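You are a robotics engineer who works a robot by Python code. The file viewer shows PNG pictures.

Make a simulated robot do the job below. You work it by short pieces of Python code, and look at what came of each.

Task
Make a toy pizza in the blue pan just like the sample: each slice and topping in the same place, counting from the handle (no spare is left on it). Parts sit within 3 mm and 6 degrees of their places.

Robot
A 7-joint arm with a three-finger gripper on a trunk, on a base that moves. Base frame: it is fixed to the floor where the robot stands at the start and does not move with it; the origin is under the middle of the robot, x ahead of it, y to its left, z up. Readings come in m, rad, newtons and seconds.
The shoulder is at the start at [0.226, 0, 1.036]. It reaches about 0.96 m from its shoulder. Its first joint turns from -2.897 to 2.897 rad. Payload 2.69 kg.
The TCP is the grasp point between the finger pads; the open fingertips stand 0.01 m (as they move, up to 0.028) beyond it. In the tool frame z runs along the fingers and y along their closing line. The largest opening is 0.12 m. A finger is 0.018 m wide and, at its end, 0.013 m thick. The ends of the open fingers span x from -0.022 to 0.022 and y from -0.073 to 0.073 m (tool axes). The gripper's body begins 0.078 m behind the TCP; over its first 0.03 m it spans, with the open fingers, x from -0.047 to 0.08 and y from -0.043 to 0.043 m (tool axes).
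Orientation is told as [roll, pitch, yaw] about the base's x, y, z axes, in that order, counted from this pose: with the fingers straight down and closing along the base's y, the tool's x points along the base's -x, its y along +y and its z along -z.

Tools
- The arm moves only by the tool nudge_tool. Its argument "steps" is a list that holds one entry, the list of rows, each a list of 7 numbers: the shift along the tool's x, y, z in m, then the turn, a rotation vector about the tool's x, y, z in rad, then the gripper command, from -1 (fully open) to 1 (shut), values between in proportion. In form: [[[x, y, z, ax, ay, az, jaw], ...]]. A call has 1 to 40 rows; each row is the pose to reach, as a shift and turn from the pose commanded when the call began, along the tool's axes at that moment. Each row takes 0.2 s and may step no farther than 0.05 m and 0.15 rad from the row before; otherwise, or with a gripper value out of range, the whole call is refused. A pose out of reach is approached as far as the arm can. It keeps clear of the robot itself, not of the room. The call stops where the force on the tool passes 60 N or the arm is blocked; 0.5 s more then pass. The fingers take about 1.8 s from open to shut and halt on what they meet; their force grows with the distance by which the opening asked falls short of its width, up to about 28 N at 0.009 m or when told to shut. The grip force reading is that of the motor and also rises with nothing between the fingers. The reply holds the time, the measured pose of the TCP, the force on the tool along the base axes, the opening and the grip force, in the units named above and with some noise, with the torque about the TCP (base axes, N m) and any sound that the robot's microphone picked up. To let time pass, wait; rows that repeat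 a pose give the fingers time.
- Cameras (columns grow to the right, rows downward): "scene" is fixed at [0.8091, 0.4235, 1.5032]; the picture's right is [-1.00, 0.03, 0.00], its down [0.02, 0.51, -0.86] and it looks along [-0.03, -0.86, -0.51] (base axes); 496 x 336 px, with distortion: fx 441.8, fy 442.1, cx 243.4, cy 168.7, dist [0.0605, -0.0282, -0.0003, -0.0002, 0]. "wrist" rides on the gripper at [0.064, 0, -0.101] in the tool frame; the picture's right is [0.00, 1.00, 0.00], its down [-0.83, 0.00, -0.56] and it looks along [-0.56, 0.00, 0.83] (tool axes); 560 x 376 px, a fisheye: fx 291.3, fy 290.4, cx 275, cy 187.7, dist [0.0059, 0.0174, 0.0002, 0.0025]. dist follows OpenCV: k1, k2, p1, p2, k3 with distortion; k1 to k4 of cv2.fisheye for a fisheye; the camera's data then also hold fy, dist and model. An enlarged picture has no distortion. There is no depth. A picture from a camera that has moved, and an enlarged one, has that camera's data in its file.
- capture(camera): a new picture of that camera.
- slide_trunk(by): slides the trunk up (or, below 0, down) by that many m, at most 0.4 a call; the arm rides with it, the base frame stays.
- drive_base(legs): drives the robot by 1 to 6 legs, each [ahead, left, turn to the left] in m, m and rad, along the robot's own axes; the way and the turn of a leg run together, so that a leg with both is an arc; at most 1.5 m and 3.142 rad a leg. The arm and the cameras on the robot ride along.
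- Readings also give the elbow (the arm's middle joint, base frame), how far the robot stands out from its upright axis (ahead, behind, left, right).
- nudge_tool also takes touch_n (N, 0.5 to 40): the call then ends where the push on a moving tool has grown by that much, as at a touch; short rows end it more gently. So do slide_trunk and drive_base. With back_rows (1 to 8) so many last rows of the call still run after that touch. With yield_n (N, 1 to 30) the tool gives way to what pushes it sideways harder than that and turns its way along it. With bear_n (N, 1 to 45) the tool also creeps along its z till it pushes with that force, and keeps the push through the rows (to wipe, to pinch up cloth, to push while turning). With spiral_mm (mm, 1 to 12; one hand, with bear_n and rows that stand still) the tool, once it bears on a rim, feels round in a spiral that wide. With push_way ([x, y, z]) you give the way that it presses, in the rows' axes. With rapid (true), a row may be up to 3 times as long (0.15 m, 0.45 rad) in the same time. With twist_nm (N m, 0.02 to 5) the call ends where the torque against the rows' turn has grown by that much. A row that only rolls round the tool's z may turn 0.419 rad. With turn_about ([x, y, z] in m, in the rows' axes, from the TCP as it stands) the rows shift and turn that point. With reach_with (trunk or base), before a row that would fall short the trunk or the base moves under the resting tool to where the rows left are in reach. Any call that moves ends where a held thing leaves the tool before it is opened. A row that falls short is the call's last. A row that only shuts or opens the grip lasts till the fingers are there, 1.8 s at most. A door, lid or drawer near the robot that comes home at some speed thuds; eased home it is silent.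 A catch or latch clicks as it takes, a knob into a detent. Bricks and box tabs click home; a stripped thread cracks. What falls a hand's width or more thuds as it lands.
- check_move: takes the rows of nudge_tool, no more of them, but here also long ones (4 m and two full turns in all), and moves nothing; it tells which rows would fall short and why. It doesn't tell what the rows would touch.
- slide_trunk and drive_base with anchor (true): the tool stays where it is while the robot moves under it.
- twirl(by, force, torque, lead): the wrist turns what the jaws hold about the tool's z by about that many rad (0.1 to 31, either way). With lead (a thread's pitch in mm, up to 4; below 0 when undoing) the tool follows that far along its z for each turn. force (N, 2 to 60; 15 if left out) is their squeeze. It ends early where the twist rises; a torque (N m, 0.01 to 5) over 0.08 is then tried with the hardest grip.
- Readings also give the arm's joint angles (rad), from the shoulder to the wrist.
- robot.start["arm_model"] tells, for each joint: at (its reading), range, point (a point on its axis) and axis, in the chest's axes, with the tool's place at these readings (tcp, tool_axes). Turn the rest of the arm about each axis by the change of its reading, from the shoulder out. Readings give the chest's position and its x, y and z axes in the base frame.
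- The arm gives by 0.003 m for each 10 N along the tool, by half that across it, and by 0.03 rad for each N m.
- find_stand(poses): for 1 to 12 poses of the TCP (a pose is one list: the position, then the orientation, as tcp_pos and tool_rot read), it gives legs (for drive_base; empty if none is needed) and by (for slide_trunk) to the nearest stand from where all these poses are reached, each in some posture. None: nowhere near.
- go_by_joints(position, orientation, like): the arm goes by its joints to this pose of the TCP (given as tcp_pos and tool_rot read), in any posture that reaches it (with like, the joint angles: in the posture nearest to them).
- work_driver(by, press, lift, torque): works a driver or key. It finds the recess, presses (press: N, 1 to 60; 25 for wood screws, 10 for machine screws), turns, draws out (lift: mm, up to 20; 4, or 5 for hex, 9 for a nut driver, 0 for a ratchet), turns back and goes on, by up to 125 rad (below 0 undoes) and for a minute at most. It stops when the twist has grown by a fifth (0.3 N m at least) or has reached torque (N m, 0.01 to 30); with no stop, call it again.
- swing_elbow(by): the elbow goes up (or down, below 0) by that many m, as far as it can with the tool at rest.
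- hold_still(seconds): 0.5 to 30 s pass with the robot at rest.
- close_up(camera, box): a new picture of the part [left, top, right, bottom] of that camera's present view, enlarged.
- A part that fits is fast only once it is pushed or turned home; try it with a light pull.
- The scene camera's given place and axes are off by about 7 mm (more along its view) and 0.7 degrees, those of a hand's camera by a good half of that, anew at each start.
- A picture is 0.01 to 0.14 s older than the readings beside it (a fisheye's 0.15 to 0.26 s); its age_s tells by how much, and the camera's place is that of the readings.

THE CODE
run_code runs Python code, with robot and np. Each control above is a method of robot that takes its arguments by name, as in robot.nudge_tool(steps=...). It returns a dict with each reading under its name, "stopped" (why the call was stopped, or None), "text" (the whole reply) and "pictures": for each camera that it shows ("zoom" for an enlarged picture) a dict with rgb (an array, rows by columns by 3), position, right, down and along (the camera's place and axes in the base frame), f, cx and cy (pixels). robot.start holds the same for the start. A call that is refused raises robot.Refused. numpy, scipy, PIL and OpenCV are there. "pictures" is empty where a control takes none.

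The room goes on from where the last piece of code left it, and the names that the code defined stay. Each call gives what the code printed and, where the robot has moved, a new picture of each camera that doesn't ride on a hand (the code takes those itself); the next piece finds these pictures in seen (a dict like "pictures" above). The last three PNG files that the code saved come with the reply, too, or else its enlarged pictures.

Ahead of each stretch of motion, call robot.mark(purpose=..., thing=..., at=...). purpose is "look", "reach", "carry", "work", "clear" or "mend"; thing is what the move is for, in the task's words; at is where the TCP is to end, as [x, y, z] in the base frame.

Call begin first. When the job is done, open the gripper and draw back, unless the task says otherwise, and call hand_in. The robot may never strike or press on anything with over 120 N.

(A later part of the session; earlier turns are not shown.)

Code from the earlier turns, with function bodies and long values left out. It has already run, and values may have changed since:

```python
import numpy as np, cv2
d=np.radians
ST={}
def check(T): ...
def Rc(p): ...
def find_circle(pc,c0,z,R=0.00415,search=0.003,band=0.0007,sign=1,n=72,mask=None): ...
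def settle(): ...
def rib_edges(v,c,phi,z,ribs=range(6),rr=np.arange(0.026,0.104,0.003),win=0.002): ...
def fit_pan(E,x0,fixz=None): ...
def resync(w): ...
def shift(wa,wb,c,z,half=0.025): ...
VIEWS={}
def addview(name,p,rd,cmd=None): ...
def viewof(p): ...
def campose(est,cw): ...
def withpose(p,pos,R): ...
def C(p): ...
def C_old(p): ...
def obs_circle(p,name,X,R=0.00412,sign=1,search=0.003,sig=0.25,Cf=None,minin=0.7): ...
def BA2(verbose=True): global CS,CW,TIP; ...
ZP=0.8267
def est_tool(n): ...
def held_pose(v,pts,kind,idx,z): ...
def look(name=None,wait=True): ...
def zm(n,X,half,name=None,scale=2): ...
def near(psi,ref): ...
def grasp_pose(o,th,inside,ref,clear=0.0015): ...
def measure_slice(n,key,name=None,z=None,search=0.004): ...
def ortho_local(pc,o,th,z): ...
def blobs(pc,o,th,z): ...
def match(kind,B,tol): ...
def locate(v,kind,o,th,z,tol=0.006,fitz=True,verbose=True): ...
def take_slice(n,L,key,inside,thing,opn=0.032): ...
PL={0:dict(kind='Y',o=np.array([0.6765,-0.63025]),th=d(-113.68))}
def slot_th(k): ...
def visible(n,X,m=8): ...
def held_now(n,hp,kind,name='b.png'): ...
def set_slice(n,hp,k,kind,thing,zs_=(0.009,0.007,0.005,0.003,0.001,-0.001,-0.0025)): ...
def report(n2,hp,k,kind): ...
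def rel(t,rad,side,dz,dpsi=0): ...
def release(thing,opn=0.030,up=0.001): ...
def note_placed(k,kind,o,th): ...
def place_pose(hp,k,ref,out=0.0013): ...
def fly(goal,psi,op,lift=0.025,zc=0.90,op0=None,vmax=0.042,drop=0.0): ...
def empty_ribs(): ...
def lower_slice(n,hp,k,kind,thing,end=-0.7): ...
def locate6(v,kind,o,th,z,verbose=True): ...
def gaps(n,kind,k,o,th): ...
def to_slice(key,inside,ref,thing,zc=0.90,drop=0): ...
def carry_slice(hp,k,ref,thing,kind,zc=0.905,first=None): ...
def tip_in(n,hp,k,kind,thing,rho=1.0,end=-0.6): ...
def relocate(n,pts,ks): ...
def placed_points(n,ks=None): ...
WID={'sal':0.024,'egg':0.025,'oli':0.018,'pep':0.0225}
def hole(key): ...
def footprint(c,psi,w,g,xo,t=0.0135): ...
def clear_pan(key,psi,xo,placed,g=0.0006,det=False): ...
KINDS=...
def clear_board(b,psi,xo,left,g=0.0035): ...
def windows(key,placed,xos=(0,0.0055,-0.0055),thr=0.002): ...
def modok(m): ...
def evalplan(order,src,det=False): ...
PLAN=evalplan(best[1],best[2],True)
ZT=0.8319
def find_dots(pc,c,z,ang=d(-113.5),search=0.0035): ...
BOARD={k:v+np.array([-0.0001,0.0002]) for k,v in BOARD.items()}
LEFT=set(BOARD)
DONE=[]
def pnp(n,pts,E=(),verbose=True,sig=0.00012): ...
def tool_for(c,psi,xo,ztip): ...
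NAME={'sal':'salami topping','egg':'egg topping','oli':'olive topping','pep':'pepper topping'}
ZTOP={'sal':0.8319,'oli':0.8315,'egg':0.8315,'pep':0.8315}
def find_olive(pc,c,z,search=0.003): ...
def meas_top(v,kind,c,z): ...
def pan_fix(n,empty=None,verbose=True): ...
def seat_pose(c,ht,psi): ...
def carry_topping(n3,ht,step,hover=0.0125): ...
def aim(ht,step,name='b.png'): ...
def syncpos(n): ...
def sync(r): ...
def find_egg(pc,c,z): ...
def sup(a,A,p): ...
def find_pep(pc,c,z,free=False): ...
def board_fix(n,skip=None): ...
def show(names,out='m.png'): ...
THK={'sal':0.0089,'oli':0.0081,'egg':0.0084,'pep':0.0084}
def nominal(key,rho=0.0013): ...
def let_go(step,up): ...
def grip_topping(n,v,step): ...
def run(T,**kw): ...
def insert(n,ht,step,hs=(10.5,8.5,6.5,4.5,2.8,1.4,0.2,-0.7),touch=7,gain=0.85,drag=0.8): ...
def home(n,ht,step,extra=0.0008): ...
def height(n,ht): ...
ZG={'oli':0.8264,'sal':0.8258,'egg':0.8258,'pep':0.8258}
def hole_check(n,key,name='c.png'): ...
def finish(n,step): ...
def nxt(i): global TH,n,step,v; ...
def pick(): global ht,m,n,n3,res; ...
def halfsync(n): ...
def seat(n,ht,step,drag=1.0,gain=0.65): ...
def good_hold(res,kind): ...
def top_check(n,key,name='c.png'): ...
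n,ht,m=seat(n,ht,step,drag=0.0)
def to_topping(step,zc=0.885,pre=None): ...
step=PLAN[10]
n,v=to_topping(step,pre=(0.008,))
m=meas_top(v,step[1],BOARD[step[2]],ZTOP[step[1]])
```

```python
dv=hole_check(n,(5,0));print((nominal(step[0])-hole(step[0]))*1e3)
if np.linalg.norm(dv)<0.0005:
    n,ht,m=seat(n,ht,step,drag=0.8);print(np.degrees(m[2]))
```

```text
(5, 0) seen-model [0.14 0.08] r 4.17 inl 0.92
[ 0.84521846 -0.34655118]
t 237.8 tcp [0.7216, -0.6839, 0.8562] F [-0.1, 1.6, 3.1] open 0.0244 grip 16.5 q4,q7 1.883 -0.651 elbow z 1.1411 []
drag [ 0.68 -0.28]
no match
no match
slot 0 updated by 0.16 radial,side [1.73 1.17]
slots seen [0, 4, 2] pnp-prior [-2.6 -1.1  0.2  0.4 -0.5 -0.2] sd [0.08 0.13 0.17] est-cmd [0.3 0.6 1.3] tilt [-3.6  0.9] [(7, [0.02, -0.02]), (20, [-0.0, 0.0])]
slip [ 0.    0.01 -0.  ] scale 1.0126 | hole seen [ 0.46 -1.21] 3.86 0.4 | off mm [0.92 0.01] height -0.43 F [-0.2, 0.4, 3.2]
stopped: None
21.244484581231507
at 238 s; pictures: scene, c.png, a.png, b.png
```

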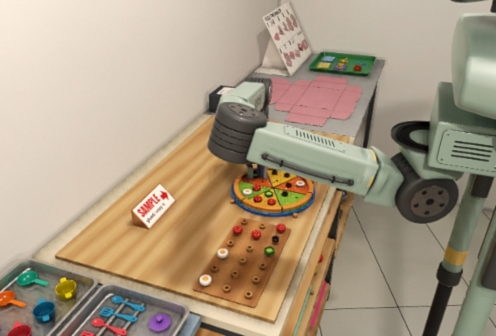

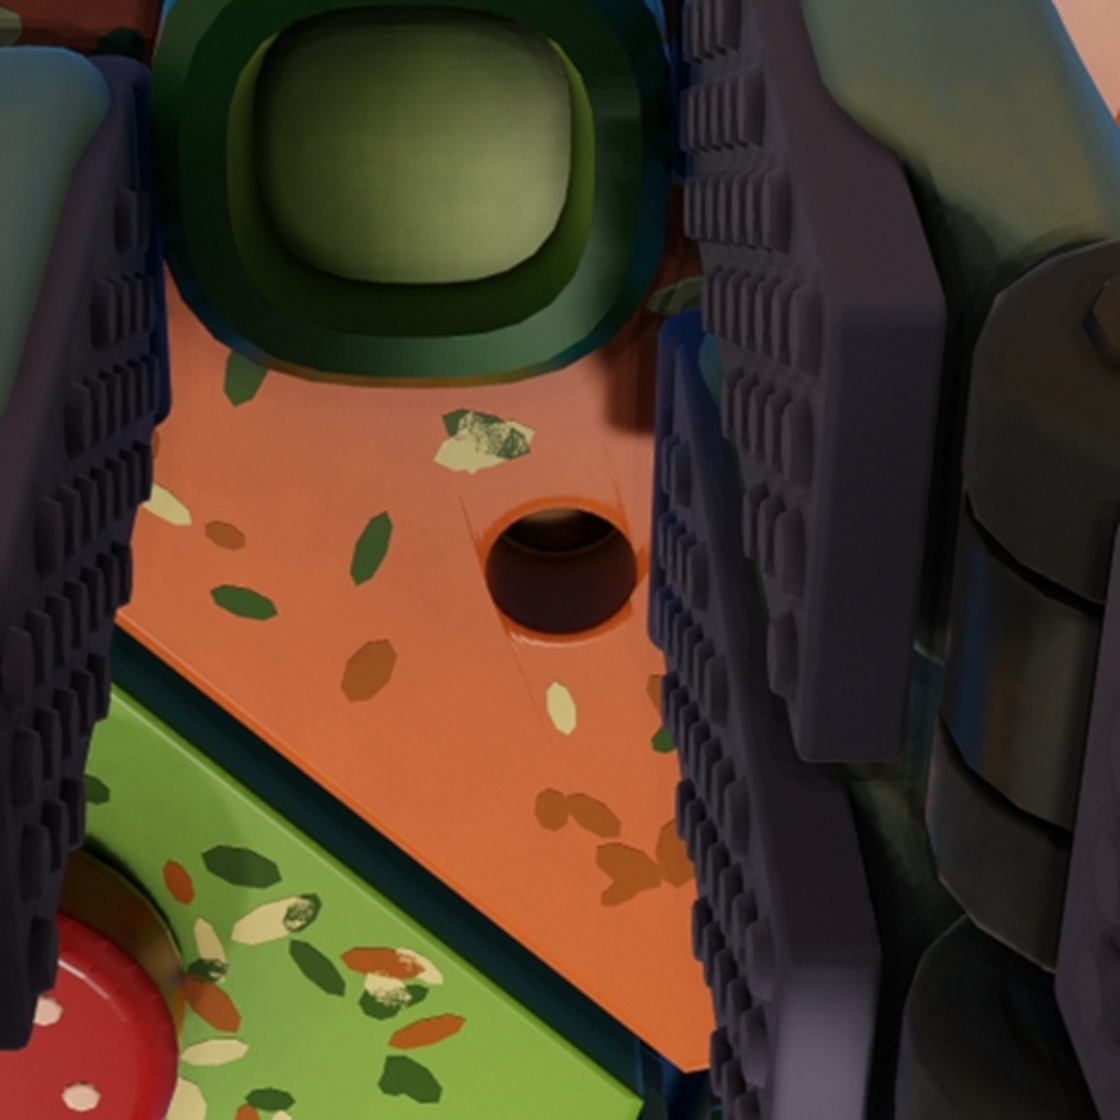

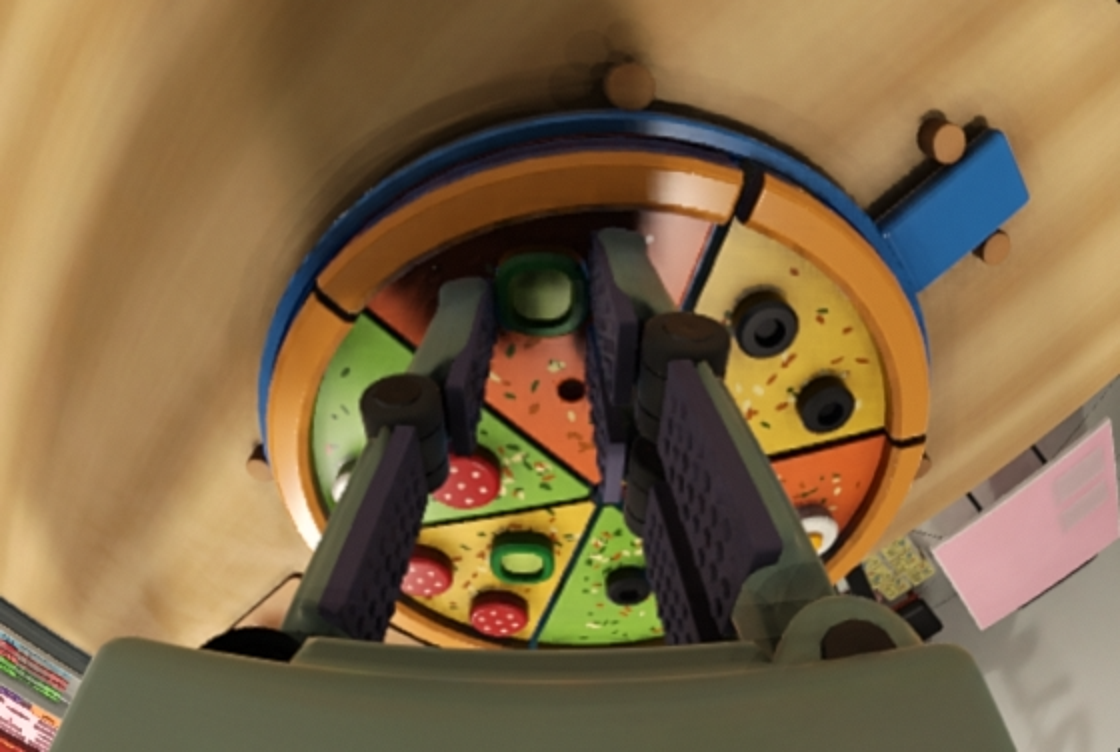

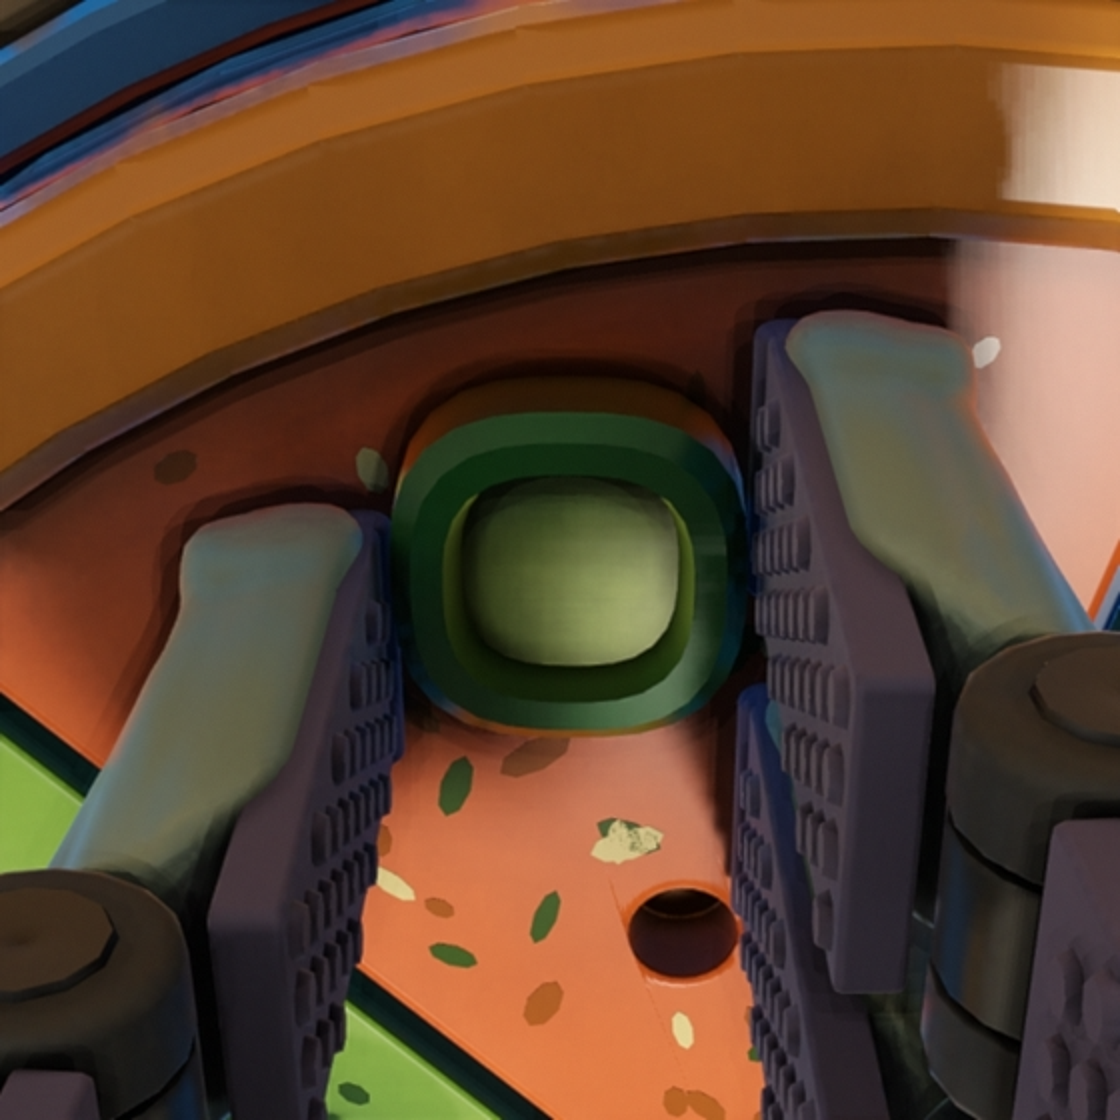

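```python
def refit_by_hole(n,key):
    """shift the slice's model to where its open hole is seen"""
    c=hole(key);v_=zm(n,np.r_[c,ZP],50);hs=find_circle(C(v_),c,ZP,search=0.002)
    print(key,'hole seen-model',((hs[0]-c)*1e3).round(2),round(hs[1]*1e3,2),round(hs[3],2))
    if hs[3]>0.85 and abs(hs[1]-0.00415)<0.0001: PL[key[0]]['o']=PL[key[0]]['o']+hs[0]-c
finish(n,step)
nn,w=look(wait=False);pan_fix(nn);refit_by_hole(nn,(5,0))
print(LEFT,clear_board((2,2),d(111.4),0,LEFT))
PLAN[11]=((5,0),'egg',(2,2),111.4,111.4,0,0,9.8);assert KINDS[2][2]=='egg'
step=PLAN[11];TH=THK[step[1]]
n,v=to_topping(step)
m=meas_top(v,step[1],BOARD[step[2]],ZTOP[step[1]]);print(m,BOARD[step[2]])
```

```text
t 239.0 tcp [0.7216, -0.6839, 0.8562] F [-0.5, -0.3, 1.7] open 0.0281 grip 0.1 q4,q7 1.883 -0.651 elbow z 1.1424 []
no match
no match
slot 5 updated by 1.35 radial,side [1.57 0.43]
slots seen [4, 2, 5] pnp-prior [-2.6 -1.2  0.2  0.6 -0.6 -0.3] sd [0.08 0.15 0.2 ] est-cmd [ 0.  0. -0.] tilt [-3.4  0.7] [(7, [0.04, -0.02]), (23, [-0.01, 0.0])]
(5, 0) hole seen-model [0.   0.16] 4.16 0.9
{(2, 4), (0, 4), (0, 5), (2, 2), (0, 3), (2, 0), (1, 4)} 0.04227435560259078
10 every row is in reach
t 241.4 tcp [0.8197, -0.3626, 0.8708] F [0.0, -0.1, -0.1] open 0.0314 grip 0.1 q4,q7 2.192 -0.04 elbow z 1.1318 []
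pnp-prior [-0.7  0.3  0.  -0.2 -0.3  2.3] sd [0.12 0.13 0.17] est-cmd [ 1.3 -0.7  1.7] tilt [-2.2 -0.3] [(1, [0.08, 0.05]), (1, [-0.27, -0.21]), (1, [-0.01, -0.05]), (1, [0.03, 0.04]), (1, [0.0, 0.04]), (1, [0.08, 0.1]), (1, [-0.04, -0.04]), (1, [0.18, 0.01]), (1, [0.03, 0.07]), (1, [-0.09, 0.03])]
(array([ 0.81790393, -0.3626203 ]), np.float64(1.0030505917580457), None) [ 0.81795035 -0.36281532]
at 242 s; pictures: scene, a.png, b.png
```

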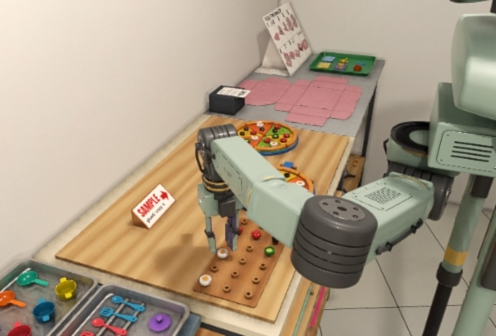

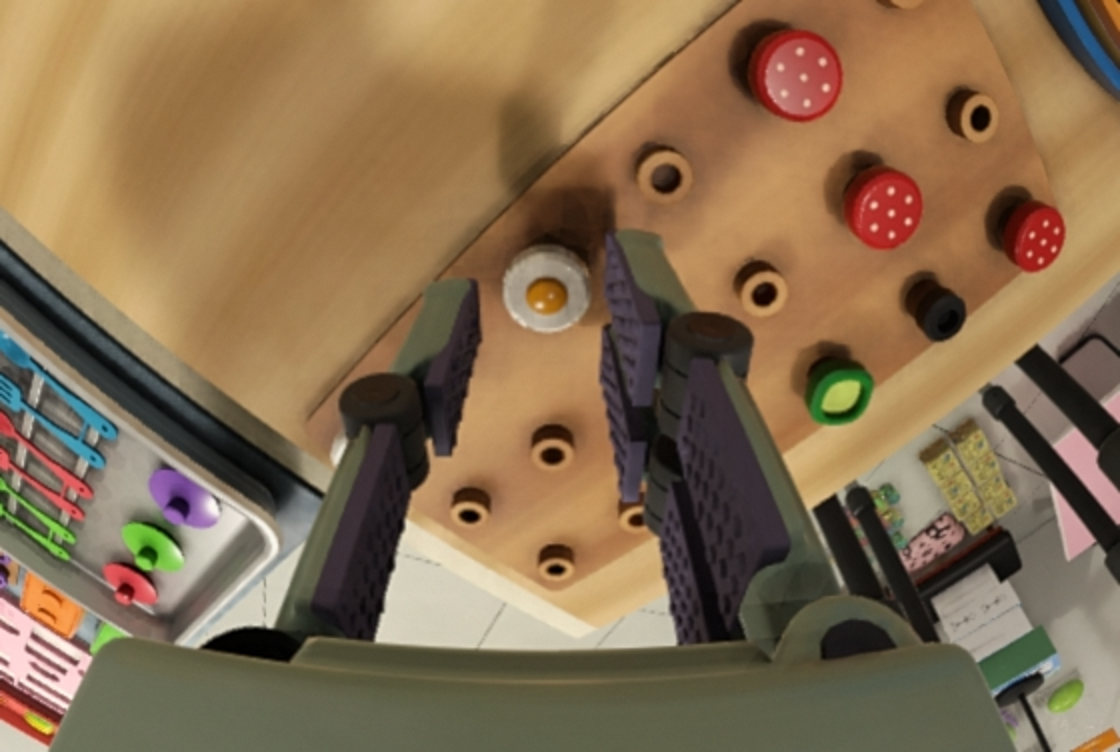

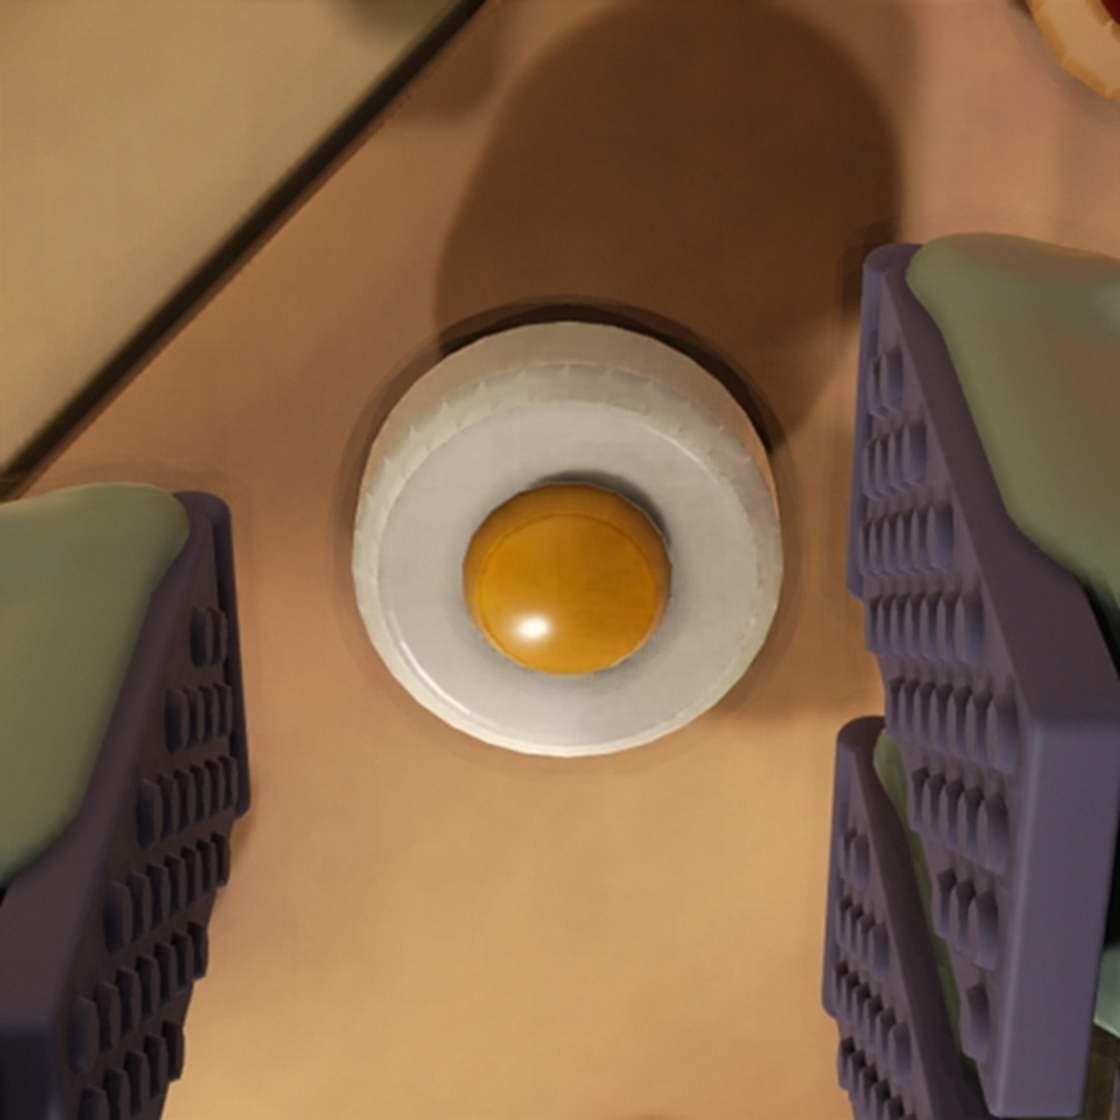

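```python
pick()
```

```text
seen [-0.05  0.2 ] scale 1.0031 None
t 243.2 tcp [0.8173, -0.3615, 0.8549] F [-0.6, -0.2, -0.5] open 0.0314 grip 0.0 q4,q7 2.206 -0.051 elbow z 1.1215 []
t 244.2 tcp [0.8174, -0.3613, 0.8549] F [0.3, 1.1, -0.2] open 0.0239 grip 17.1 q4,q7 2.206 -0.051 elbow z 1.1209 ['mean force: [0.24, 0.04, -0.09]']
pnp-prior [-0.5 -0.9  0.1 -1.2 -0.6  3.2] sd [0.11 0.12 0.17] est-cmd [-0.3  0.7 -0.1] tilt [-1.9 -0.2] [(1, [0.06, 0.08]), (1, [-0.31, -0.22]), (1, [-0.07, -0.06]), (1, [0.02, 0.08]), (1, [0.07, 0.1]), (1, [0.06, 0.04]), (1, [-0.01, -0.04]), (1, [0.24, 0.02]), (1, [0.05, 0.05]), (1, [-0.06, -0.03])]
held mm [ 0.77  0.29 22.36] scale 1.0026 z by scale 0.34
hold ok
15 every row is in reach
t 247.5 tcp [0.7044, -0.6636, 0.8702] F [-0.1, -0.4, 0.3] open 0.0239 grip 17.7 q4,q7 1.974 -0.703 elbow z 1.1379 []
no match
slots seen [0, 4, 2, 5] pnp-prior [-1.9 -0.5 -0.4  1.  -1.   0.5] sd [0.05 0.05 0.06] est-cmd [ 0.5 -0.1  0. ] tilt [ 0.5 -0.4] [(6, [0.01, -0.0]), (16, [-0.0, -0.05]), (19, [0.01, 0.01]), (9, [-0.02, 0.08])]
slip [ 0.09  0.05 -0.  ] scale 0.9948 | hole seen [-1.09  0.43] 3.92 0.4 | off mm [ 0.43 -0.21] height 12.01 F [-0.4, 0.7, 0.1]
at 248 s; pictures: scene, c.png, a.png, b.png
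```

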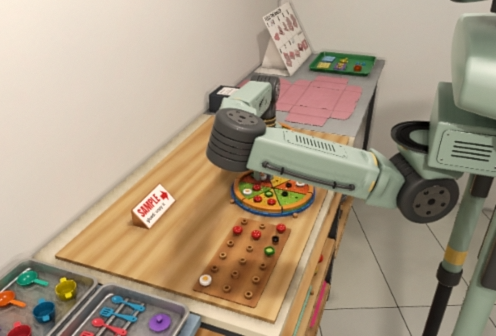

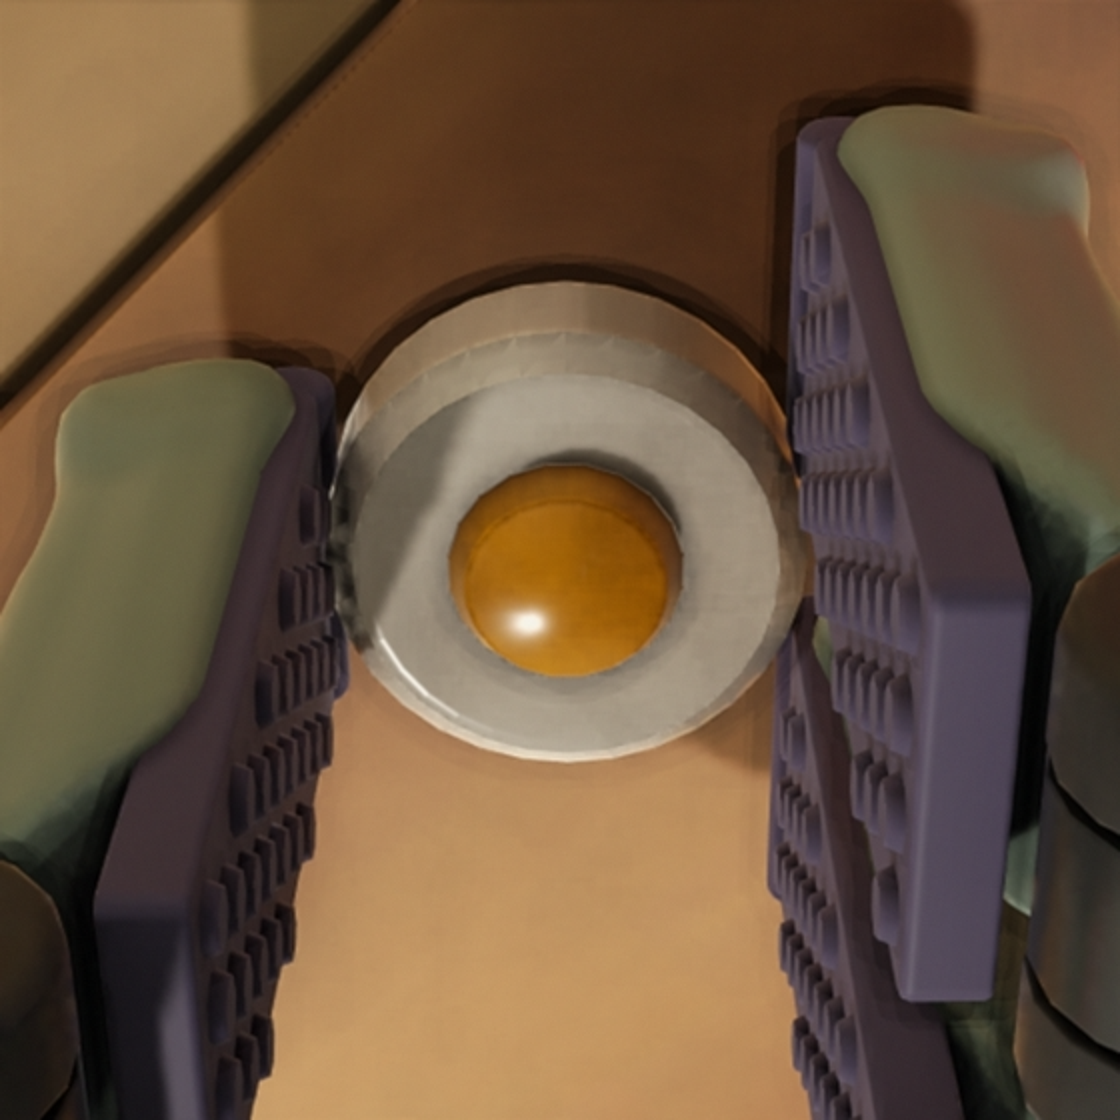

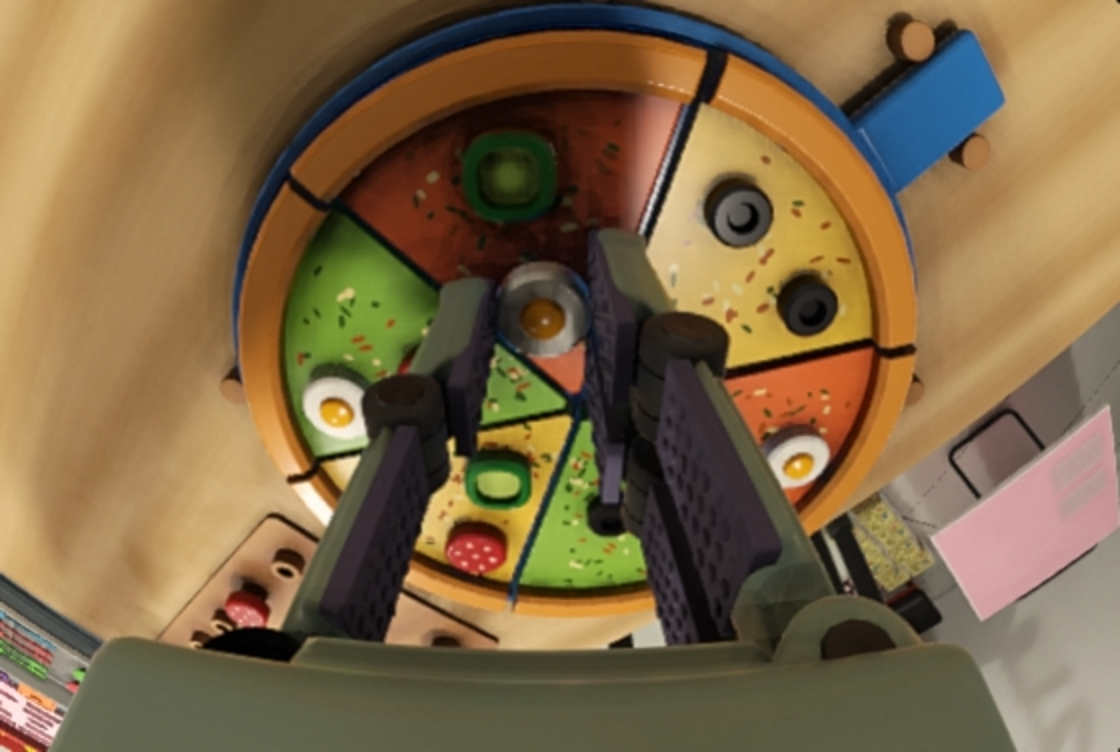

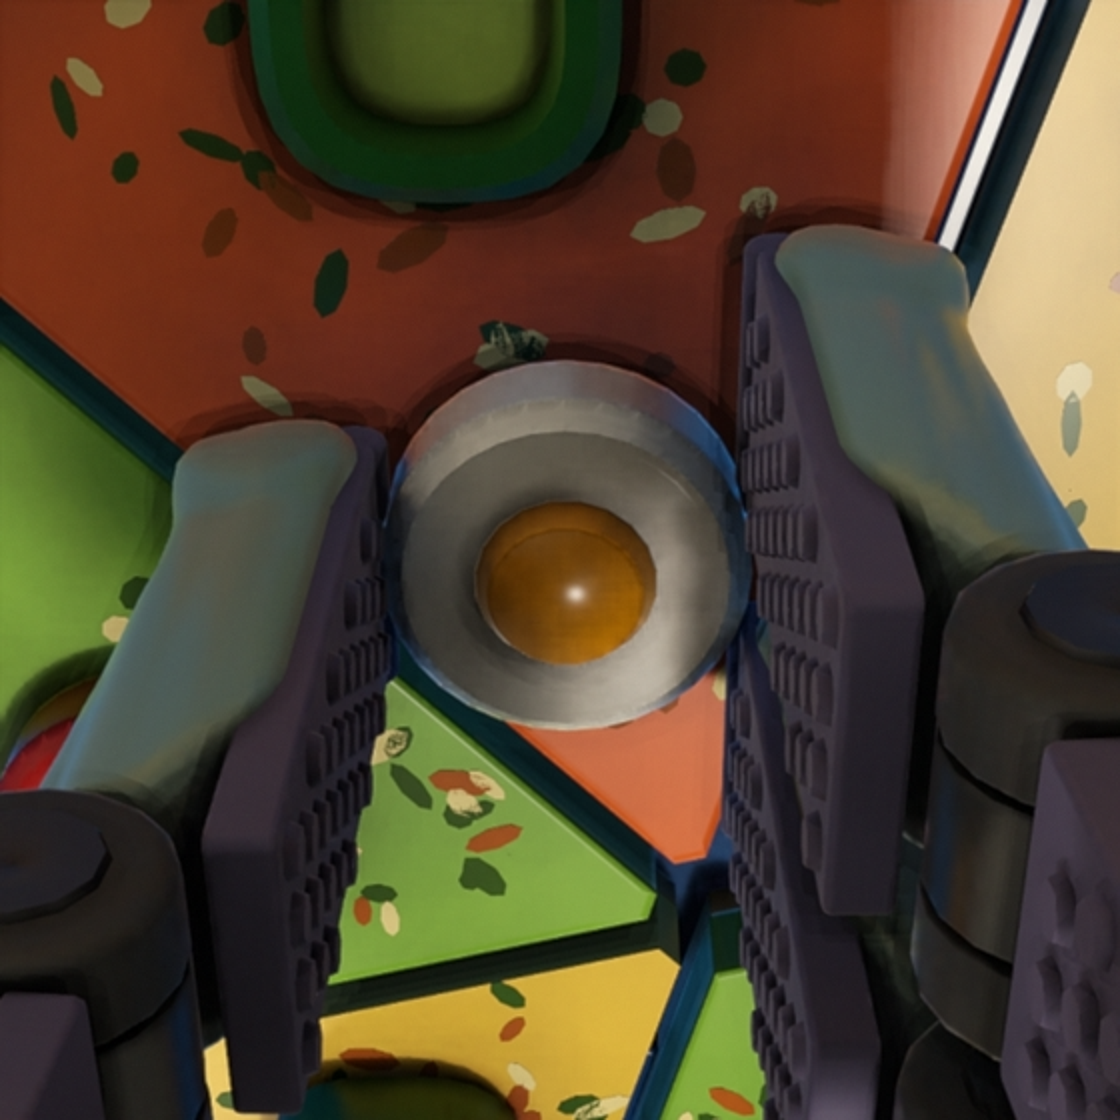

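```python
n,ht,m=seat(n,ht,step,drag=0.0)
```

```text
t 250.0 tcp [0.7034, -0.6641, 0.8568] F [0.8, 0.5, 1.4] open 0.0239 grip 17.5 q4,q7 1.981 -0.71 elbow z 1.1349 []
drag [-0. -0.]
no match
slot 5 updated by 0.42 radial,side [1.71 0.1 ]
slots seen [0, 4, 2, 5] pnp-prior [-1.1 -0.4 -0.1 -0.  -0.9 -0.3] sd [0.06 0.05 0.06] est-cmd [-0.2 -0.5  0.8] tilt [-0.2 -0.4] [(8, [-0.02, 0.03]), (14, [-0.01, -0.02]), (20, [0.02, 0.01])]
slip [-0.01 -0.01  0.  ] scale 0.9973 | hole seen [0.32 1.05] 3.78 0.38 | off mm [ 0.1  -0.08] height -0.44 F [0.6, -0.4, 2.4]
stopped: None
at 251 s; pictures: scene, a.png, b.png
```

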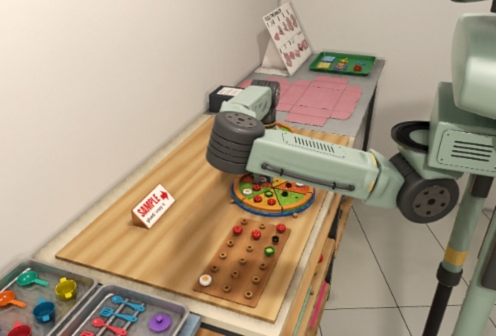

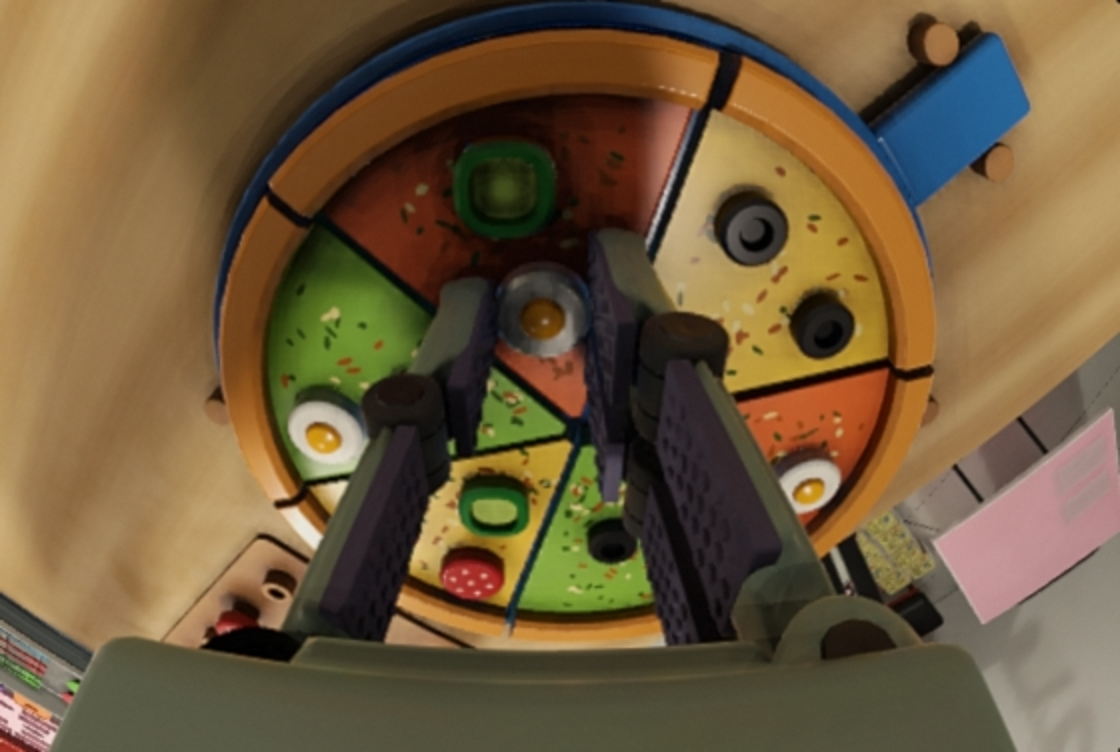

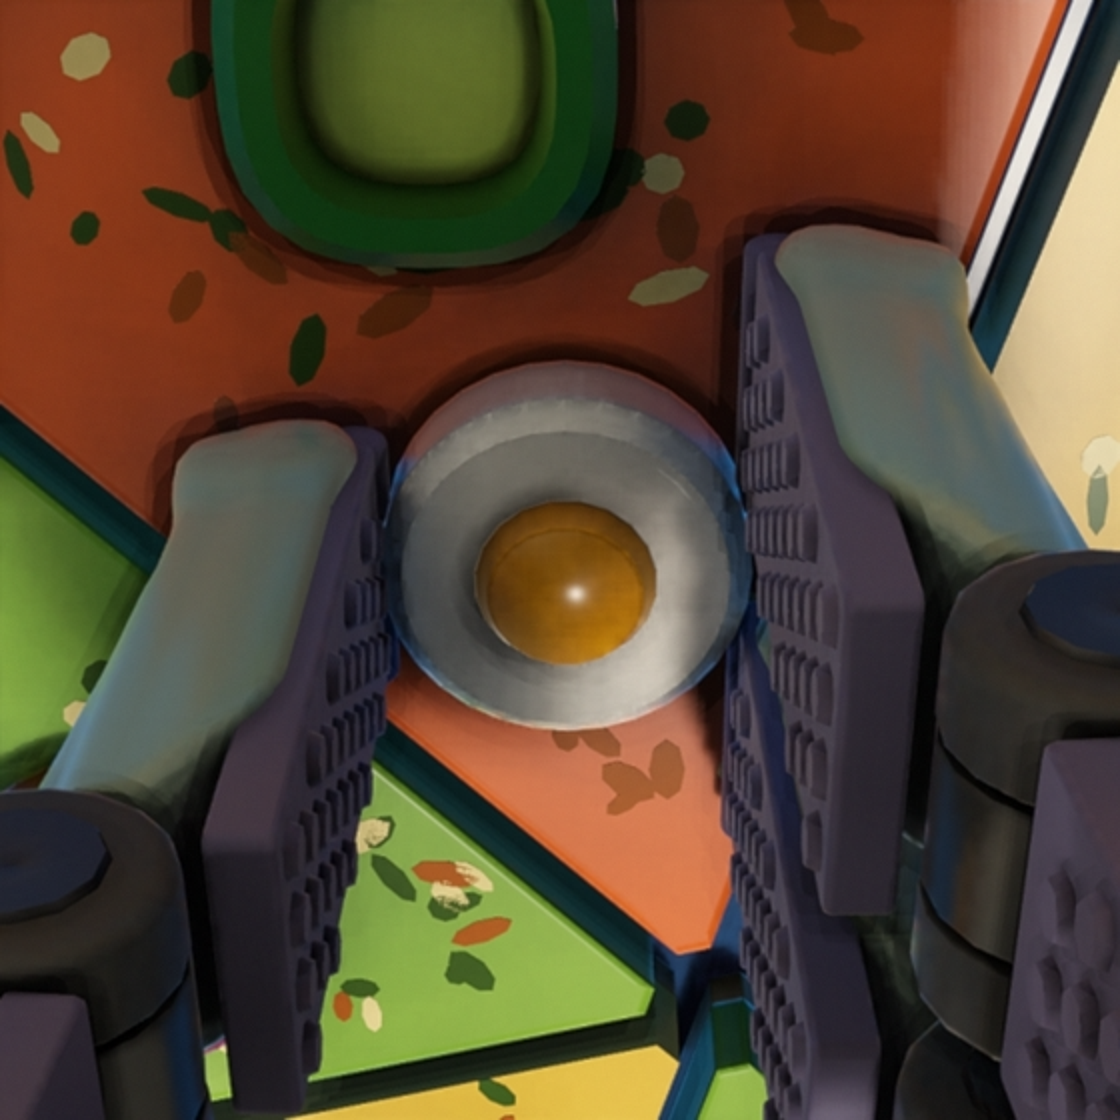

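```python
print([round(x*1e3,1) for x in clear_pan((0,0),d(133.9),0.0055,list(DONE)+[step[0]],det=True)],clear_board((2,4),d(133.9),0.0055,LEFT))
nxt(12)
```

```text
[np.float64(26.0), np.float64(4.2), np.float64(75.0), np.float64(69.3), np.float64(37.8), np.float64(42.6), np.float64(23.6), np.float64(11.6), np.float64(4.9), np.float64(37.1), np.float64(74.1), np.float64(44.9), np.float64(12.0)] 0.004818939055022203
t 251.2 tcp [0.7033, -0.664, 0.8567] F [-0.3, -0.1, -0.2] open 0.0276 grip 0.1 q4,q7 1.983 -0.71 elbow z 1.1349 []
((0, 0), 'sal', (2, 4), np.float64(133.9), np.float64(133.9), 0.0055, np.float64(4.8), np.float64(4.4))
8 every row is in reach
t 253.2 tcp [0.7786, -0.4393, 0.8688] F [-0.2, 0.1, 1.2] open 0.0307 grip 0.1 q4,q7 2.255 -0.677 elbow z 1.1358 []
pnp-prior [-0.  -0.5  0.3 -0.5 -0.2  2.2] sd [0.16 0.16 0.25] est-cmd [0.4 2.4 0. ] tilt [-1.1  0.9] [(1, [0.11, -0.01]), (1, [0.03, -0.04]), (1, [-0.01, 0.02]), (1, [0.0, 0.03]), (1, [-0.04, -0.03]), (1, [-0.05, 0.1]), (1, [-0.04, 0.05]), (1, [-0.01, -0.13]), (1, [0.04, -0.02])]
(array([ 0.78200987, -0.44526588]), np.float64(1.0022516528707073), np.float64(-1.98474402349628)) [ 0.78206293 -0.44535072]
at 254 s; pictures: scene, a.png, b.png
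```

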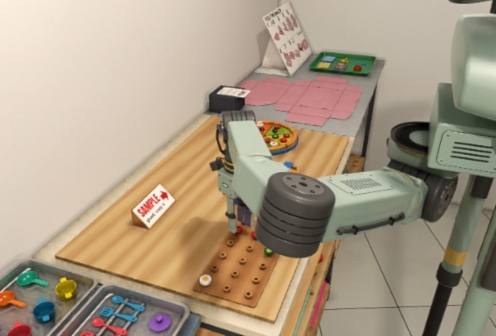

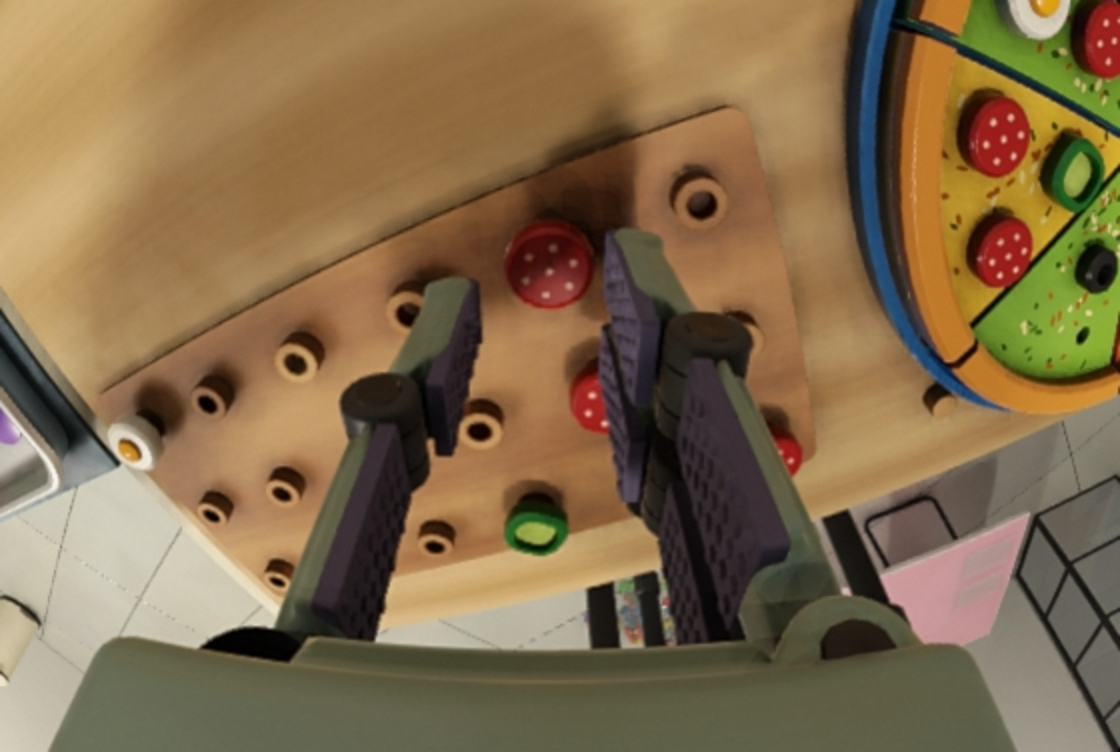

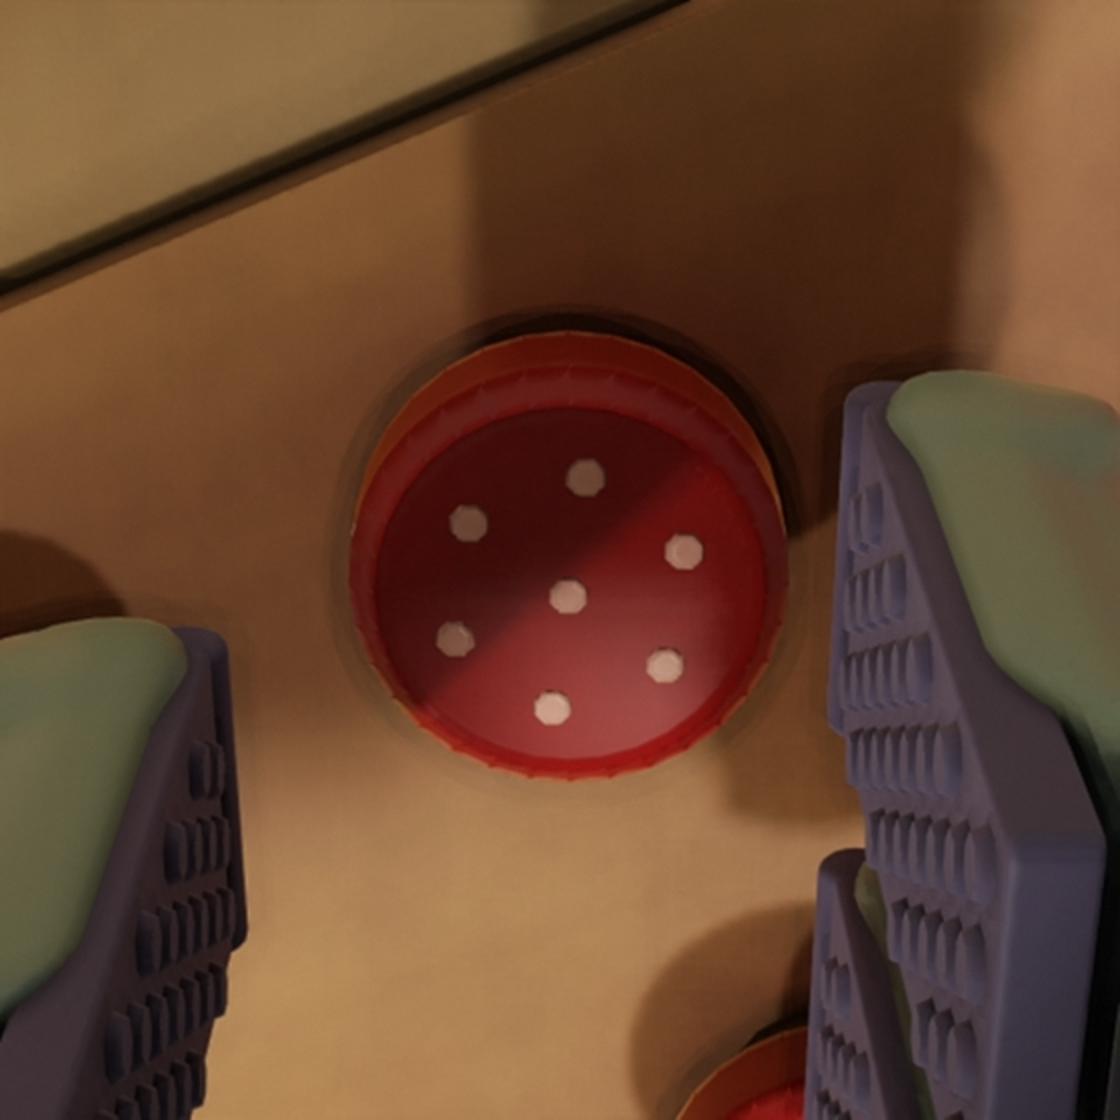

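```python
ST['p']=ST['p']+0.4*(VIEWS[n]['est'][:3]-ST['p'])
pick();print(np.degrees(m[2]))
```

```text
seen [-0.05  0.08] scale 1.0023 -113.7
t 255.0 tcp [0.7774, -0.4416, 0.8559] F [0.1, 0.2, -0.6] open 0.0307 grip 0.1 q4,q7 2.258 -0.695 elbow z 1.129 []
t 256.3 tcp [0.7774, -0.4416, 0.8558] F [0.0, -0.2, 0.4] open 0.0242 grip 16.9 q4,q7 2.258 -0.695 elbow z 1.129 ['mean force: [-0.28, 0.15, 0.33]']
pnp-prior [ 0.5 -1.  -0.2 -0.6 -0.4  2.3] sd [0.15 0.15 0.21] est-cmd [-0.1 -0.7  1. ] tilt [-1.2  1.3] [(1, [0.08, 0.02]), (1, [0.03, -0.03]), (1, [-0.0, 0.03]), (1, [-0.01, 0.0]), (1, [-0.02, -0.11]), (1, [-0.03, 0.04]), (1, [-0.02, 0.0]), (1, [-0.02, 0.0]), (1, [0.01, -0.06])]
held mm [ 4.96  0.   22.85] scale 1.001 z by scale 0.13
hold ok
13 every row is in reach
t 259.2 tcp [0.6582, -0.6641, 0.8695] F [-0.1, 0.7, -0.2] open 0.0242 grip 16.9 q4,q7 2.065 -1.222 elbow z 1.145 []
no match
no match
slot 5 updated by 0.03 radial,side [1.71 0.12]
slots seen [0, 4, 1, 5] pnp-prior [-1.7 -0.5  0.1 -0.5  0.4 -1.5] sd [0.06 0.06 0.07] est-cmd [-0.6 -0.2 -1.1] tilt [-0.9  2.4] [(6, [-0.04, 0.05]), (21, [-0.01, -0.01]), (7, [0.08, -0.02])]
slip [0.02 0.02 0.  ] scale 1.0024 | hole seen [-0.64  1.24] 3.9 0.39 | off mm [-0.59 -0.3 ] height 10.95 F [-1.2, -0.5, -0.3]
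-113.70140048642612
at 260 s; pictures: scene, c.png, a.png, b.png
```

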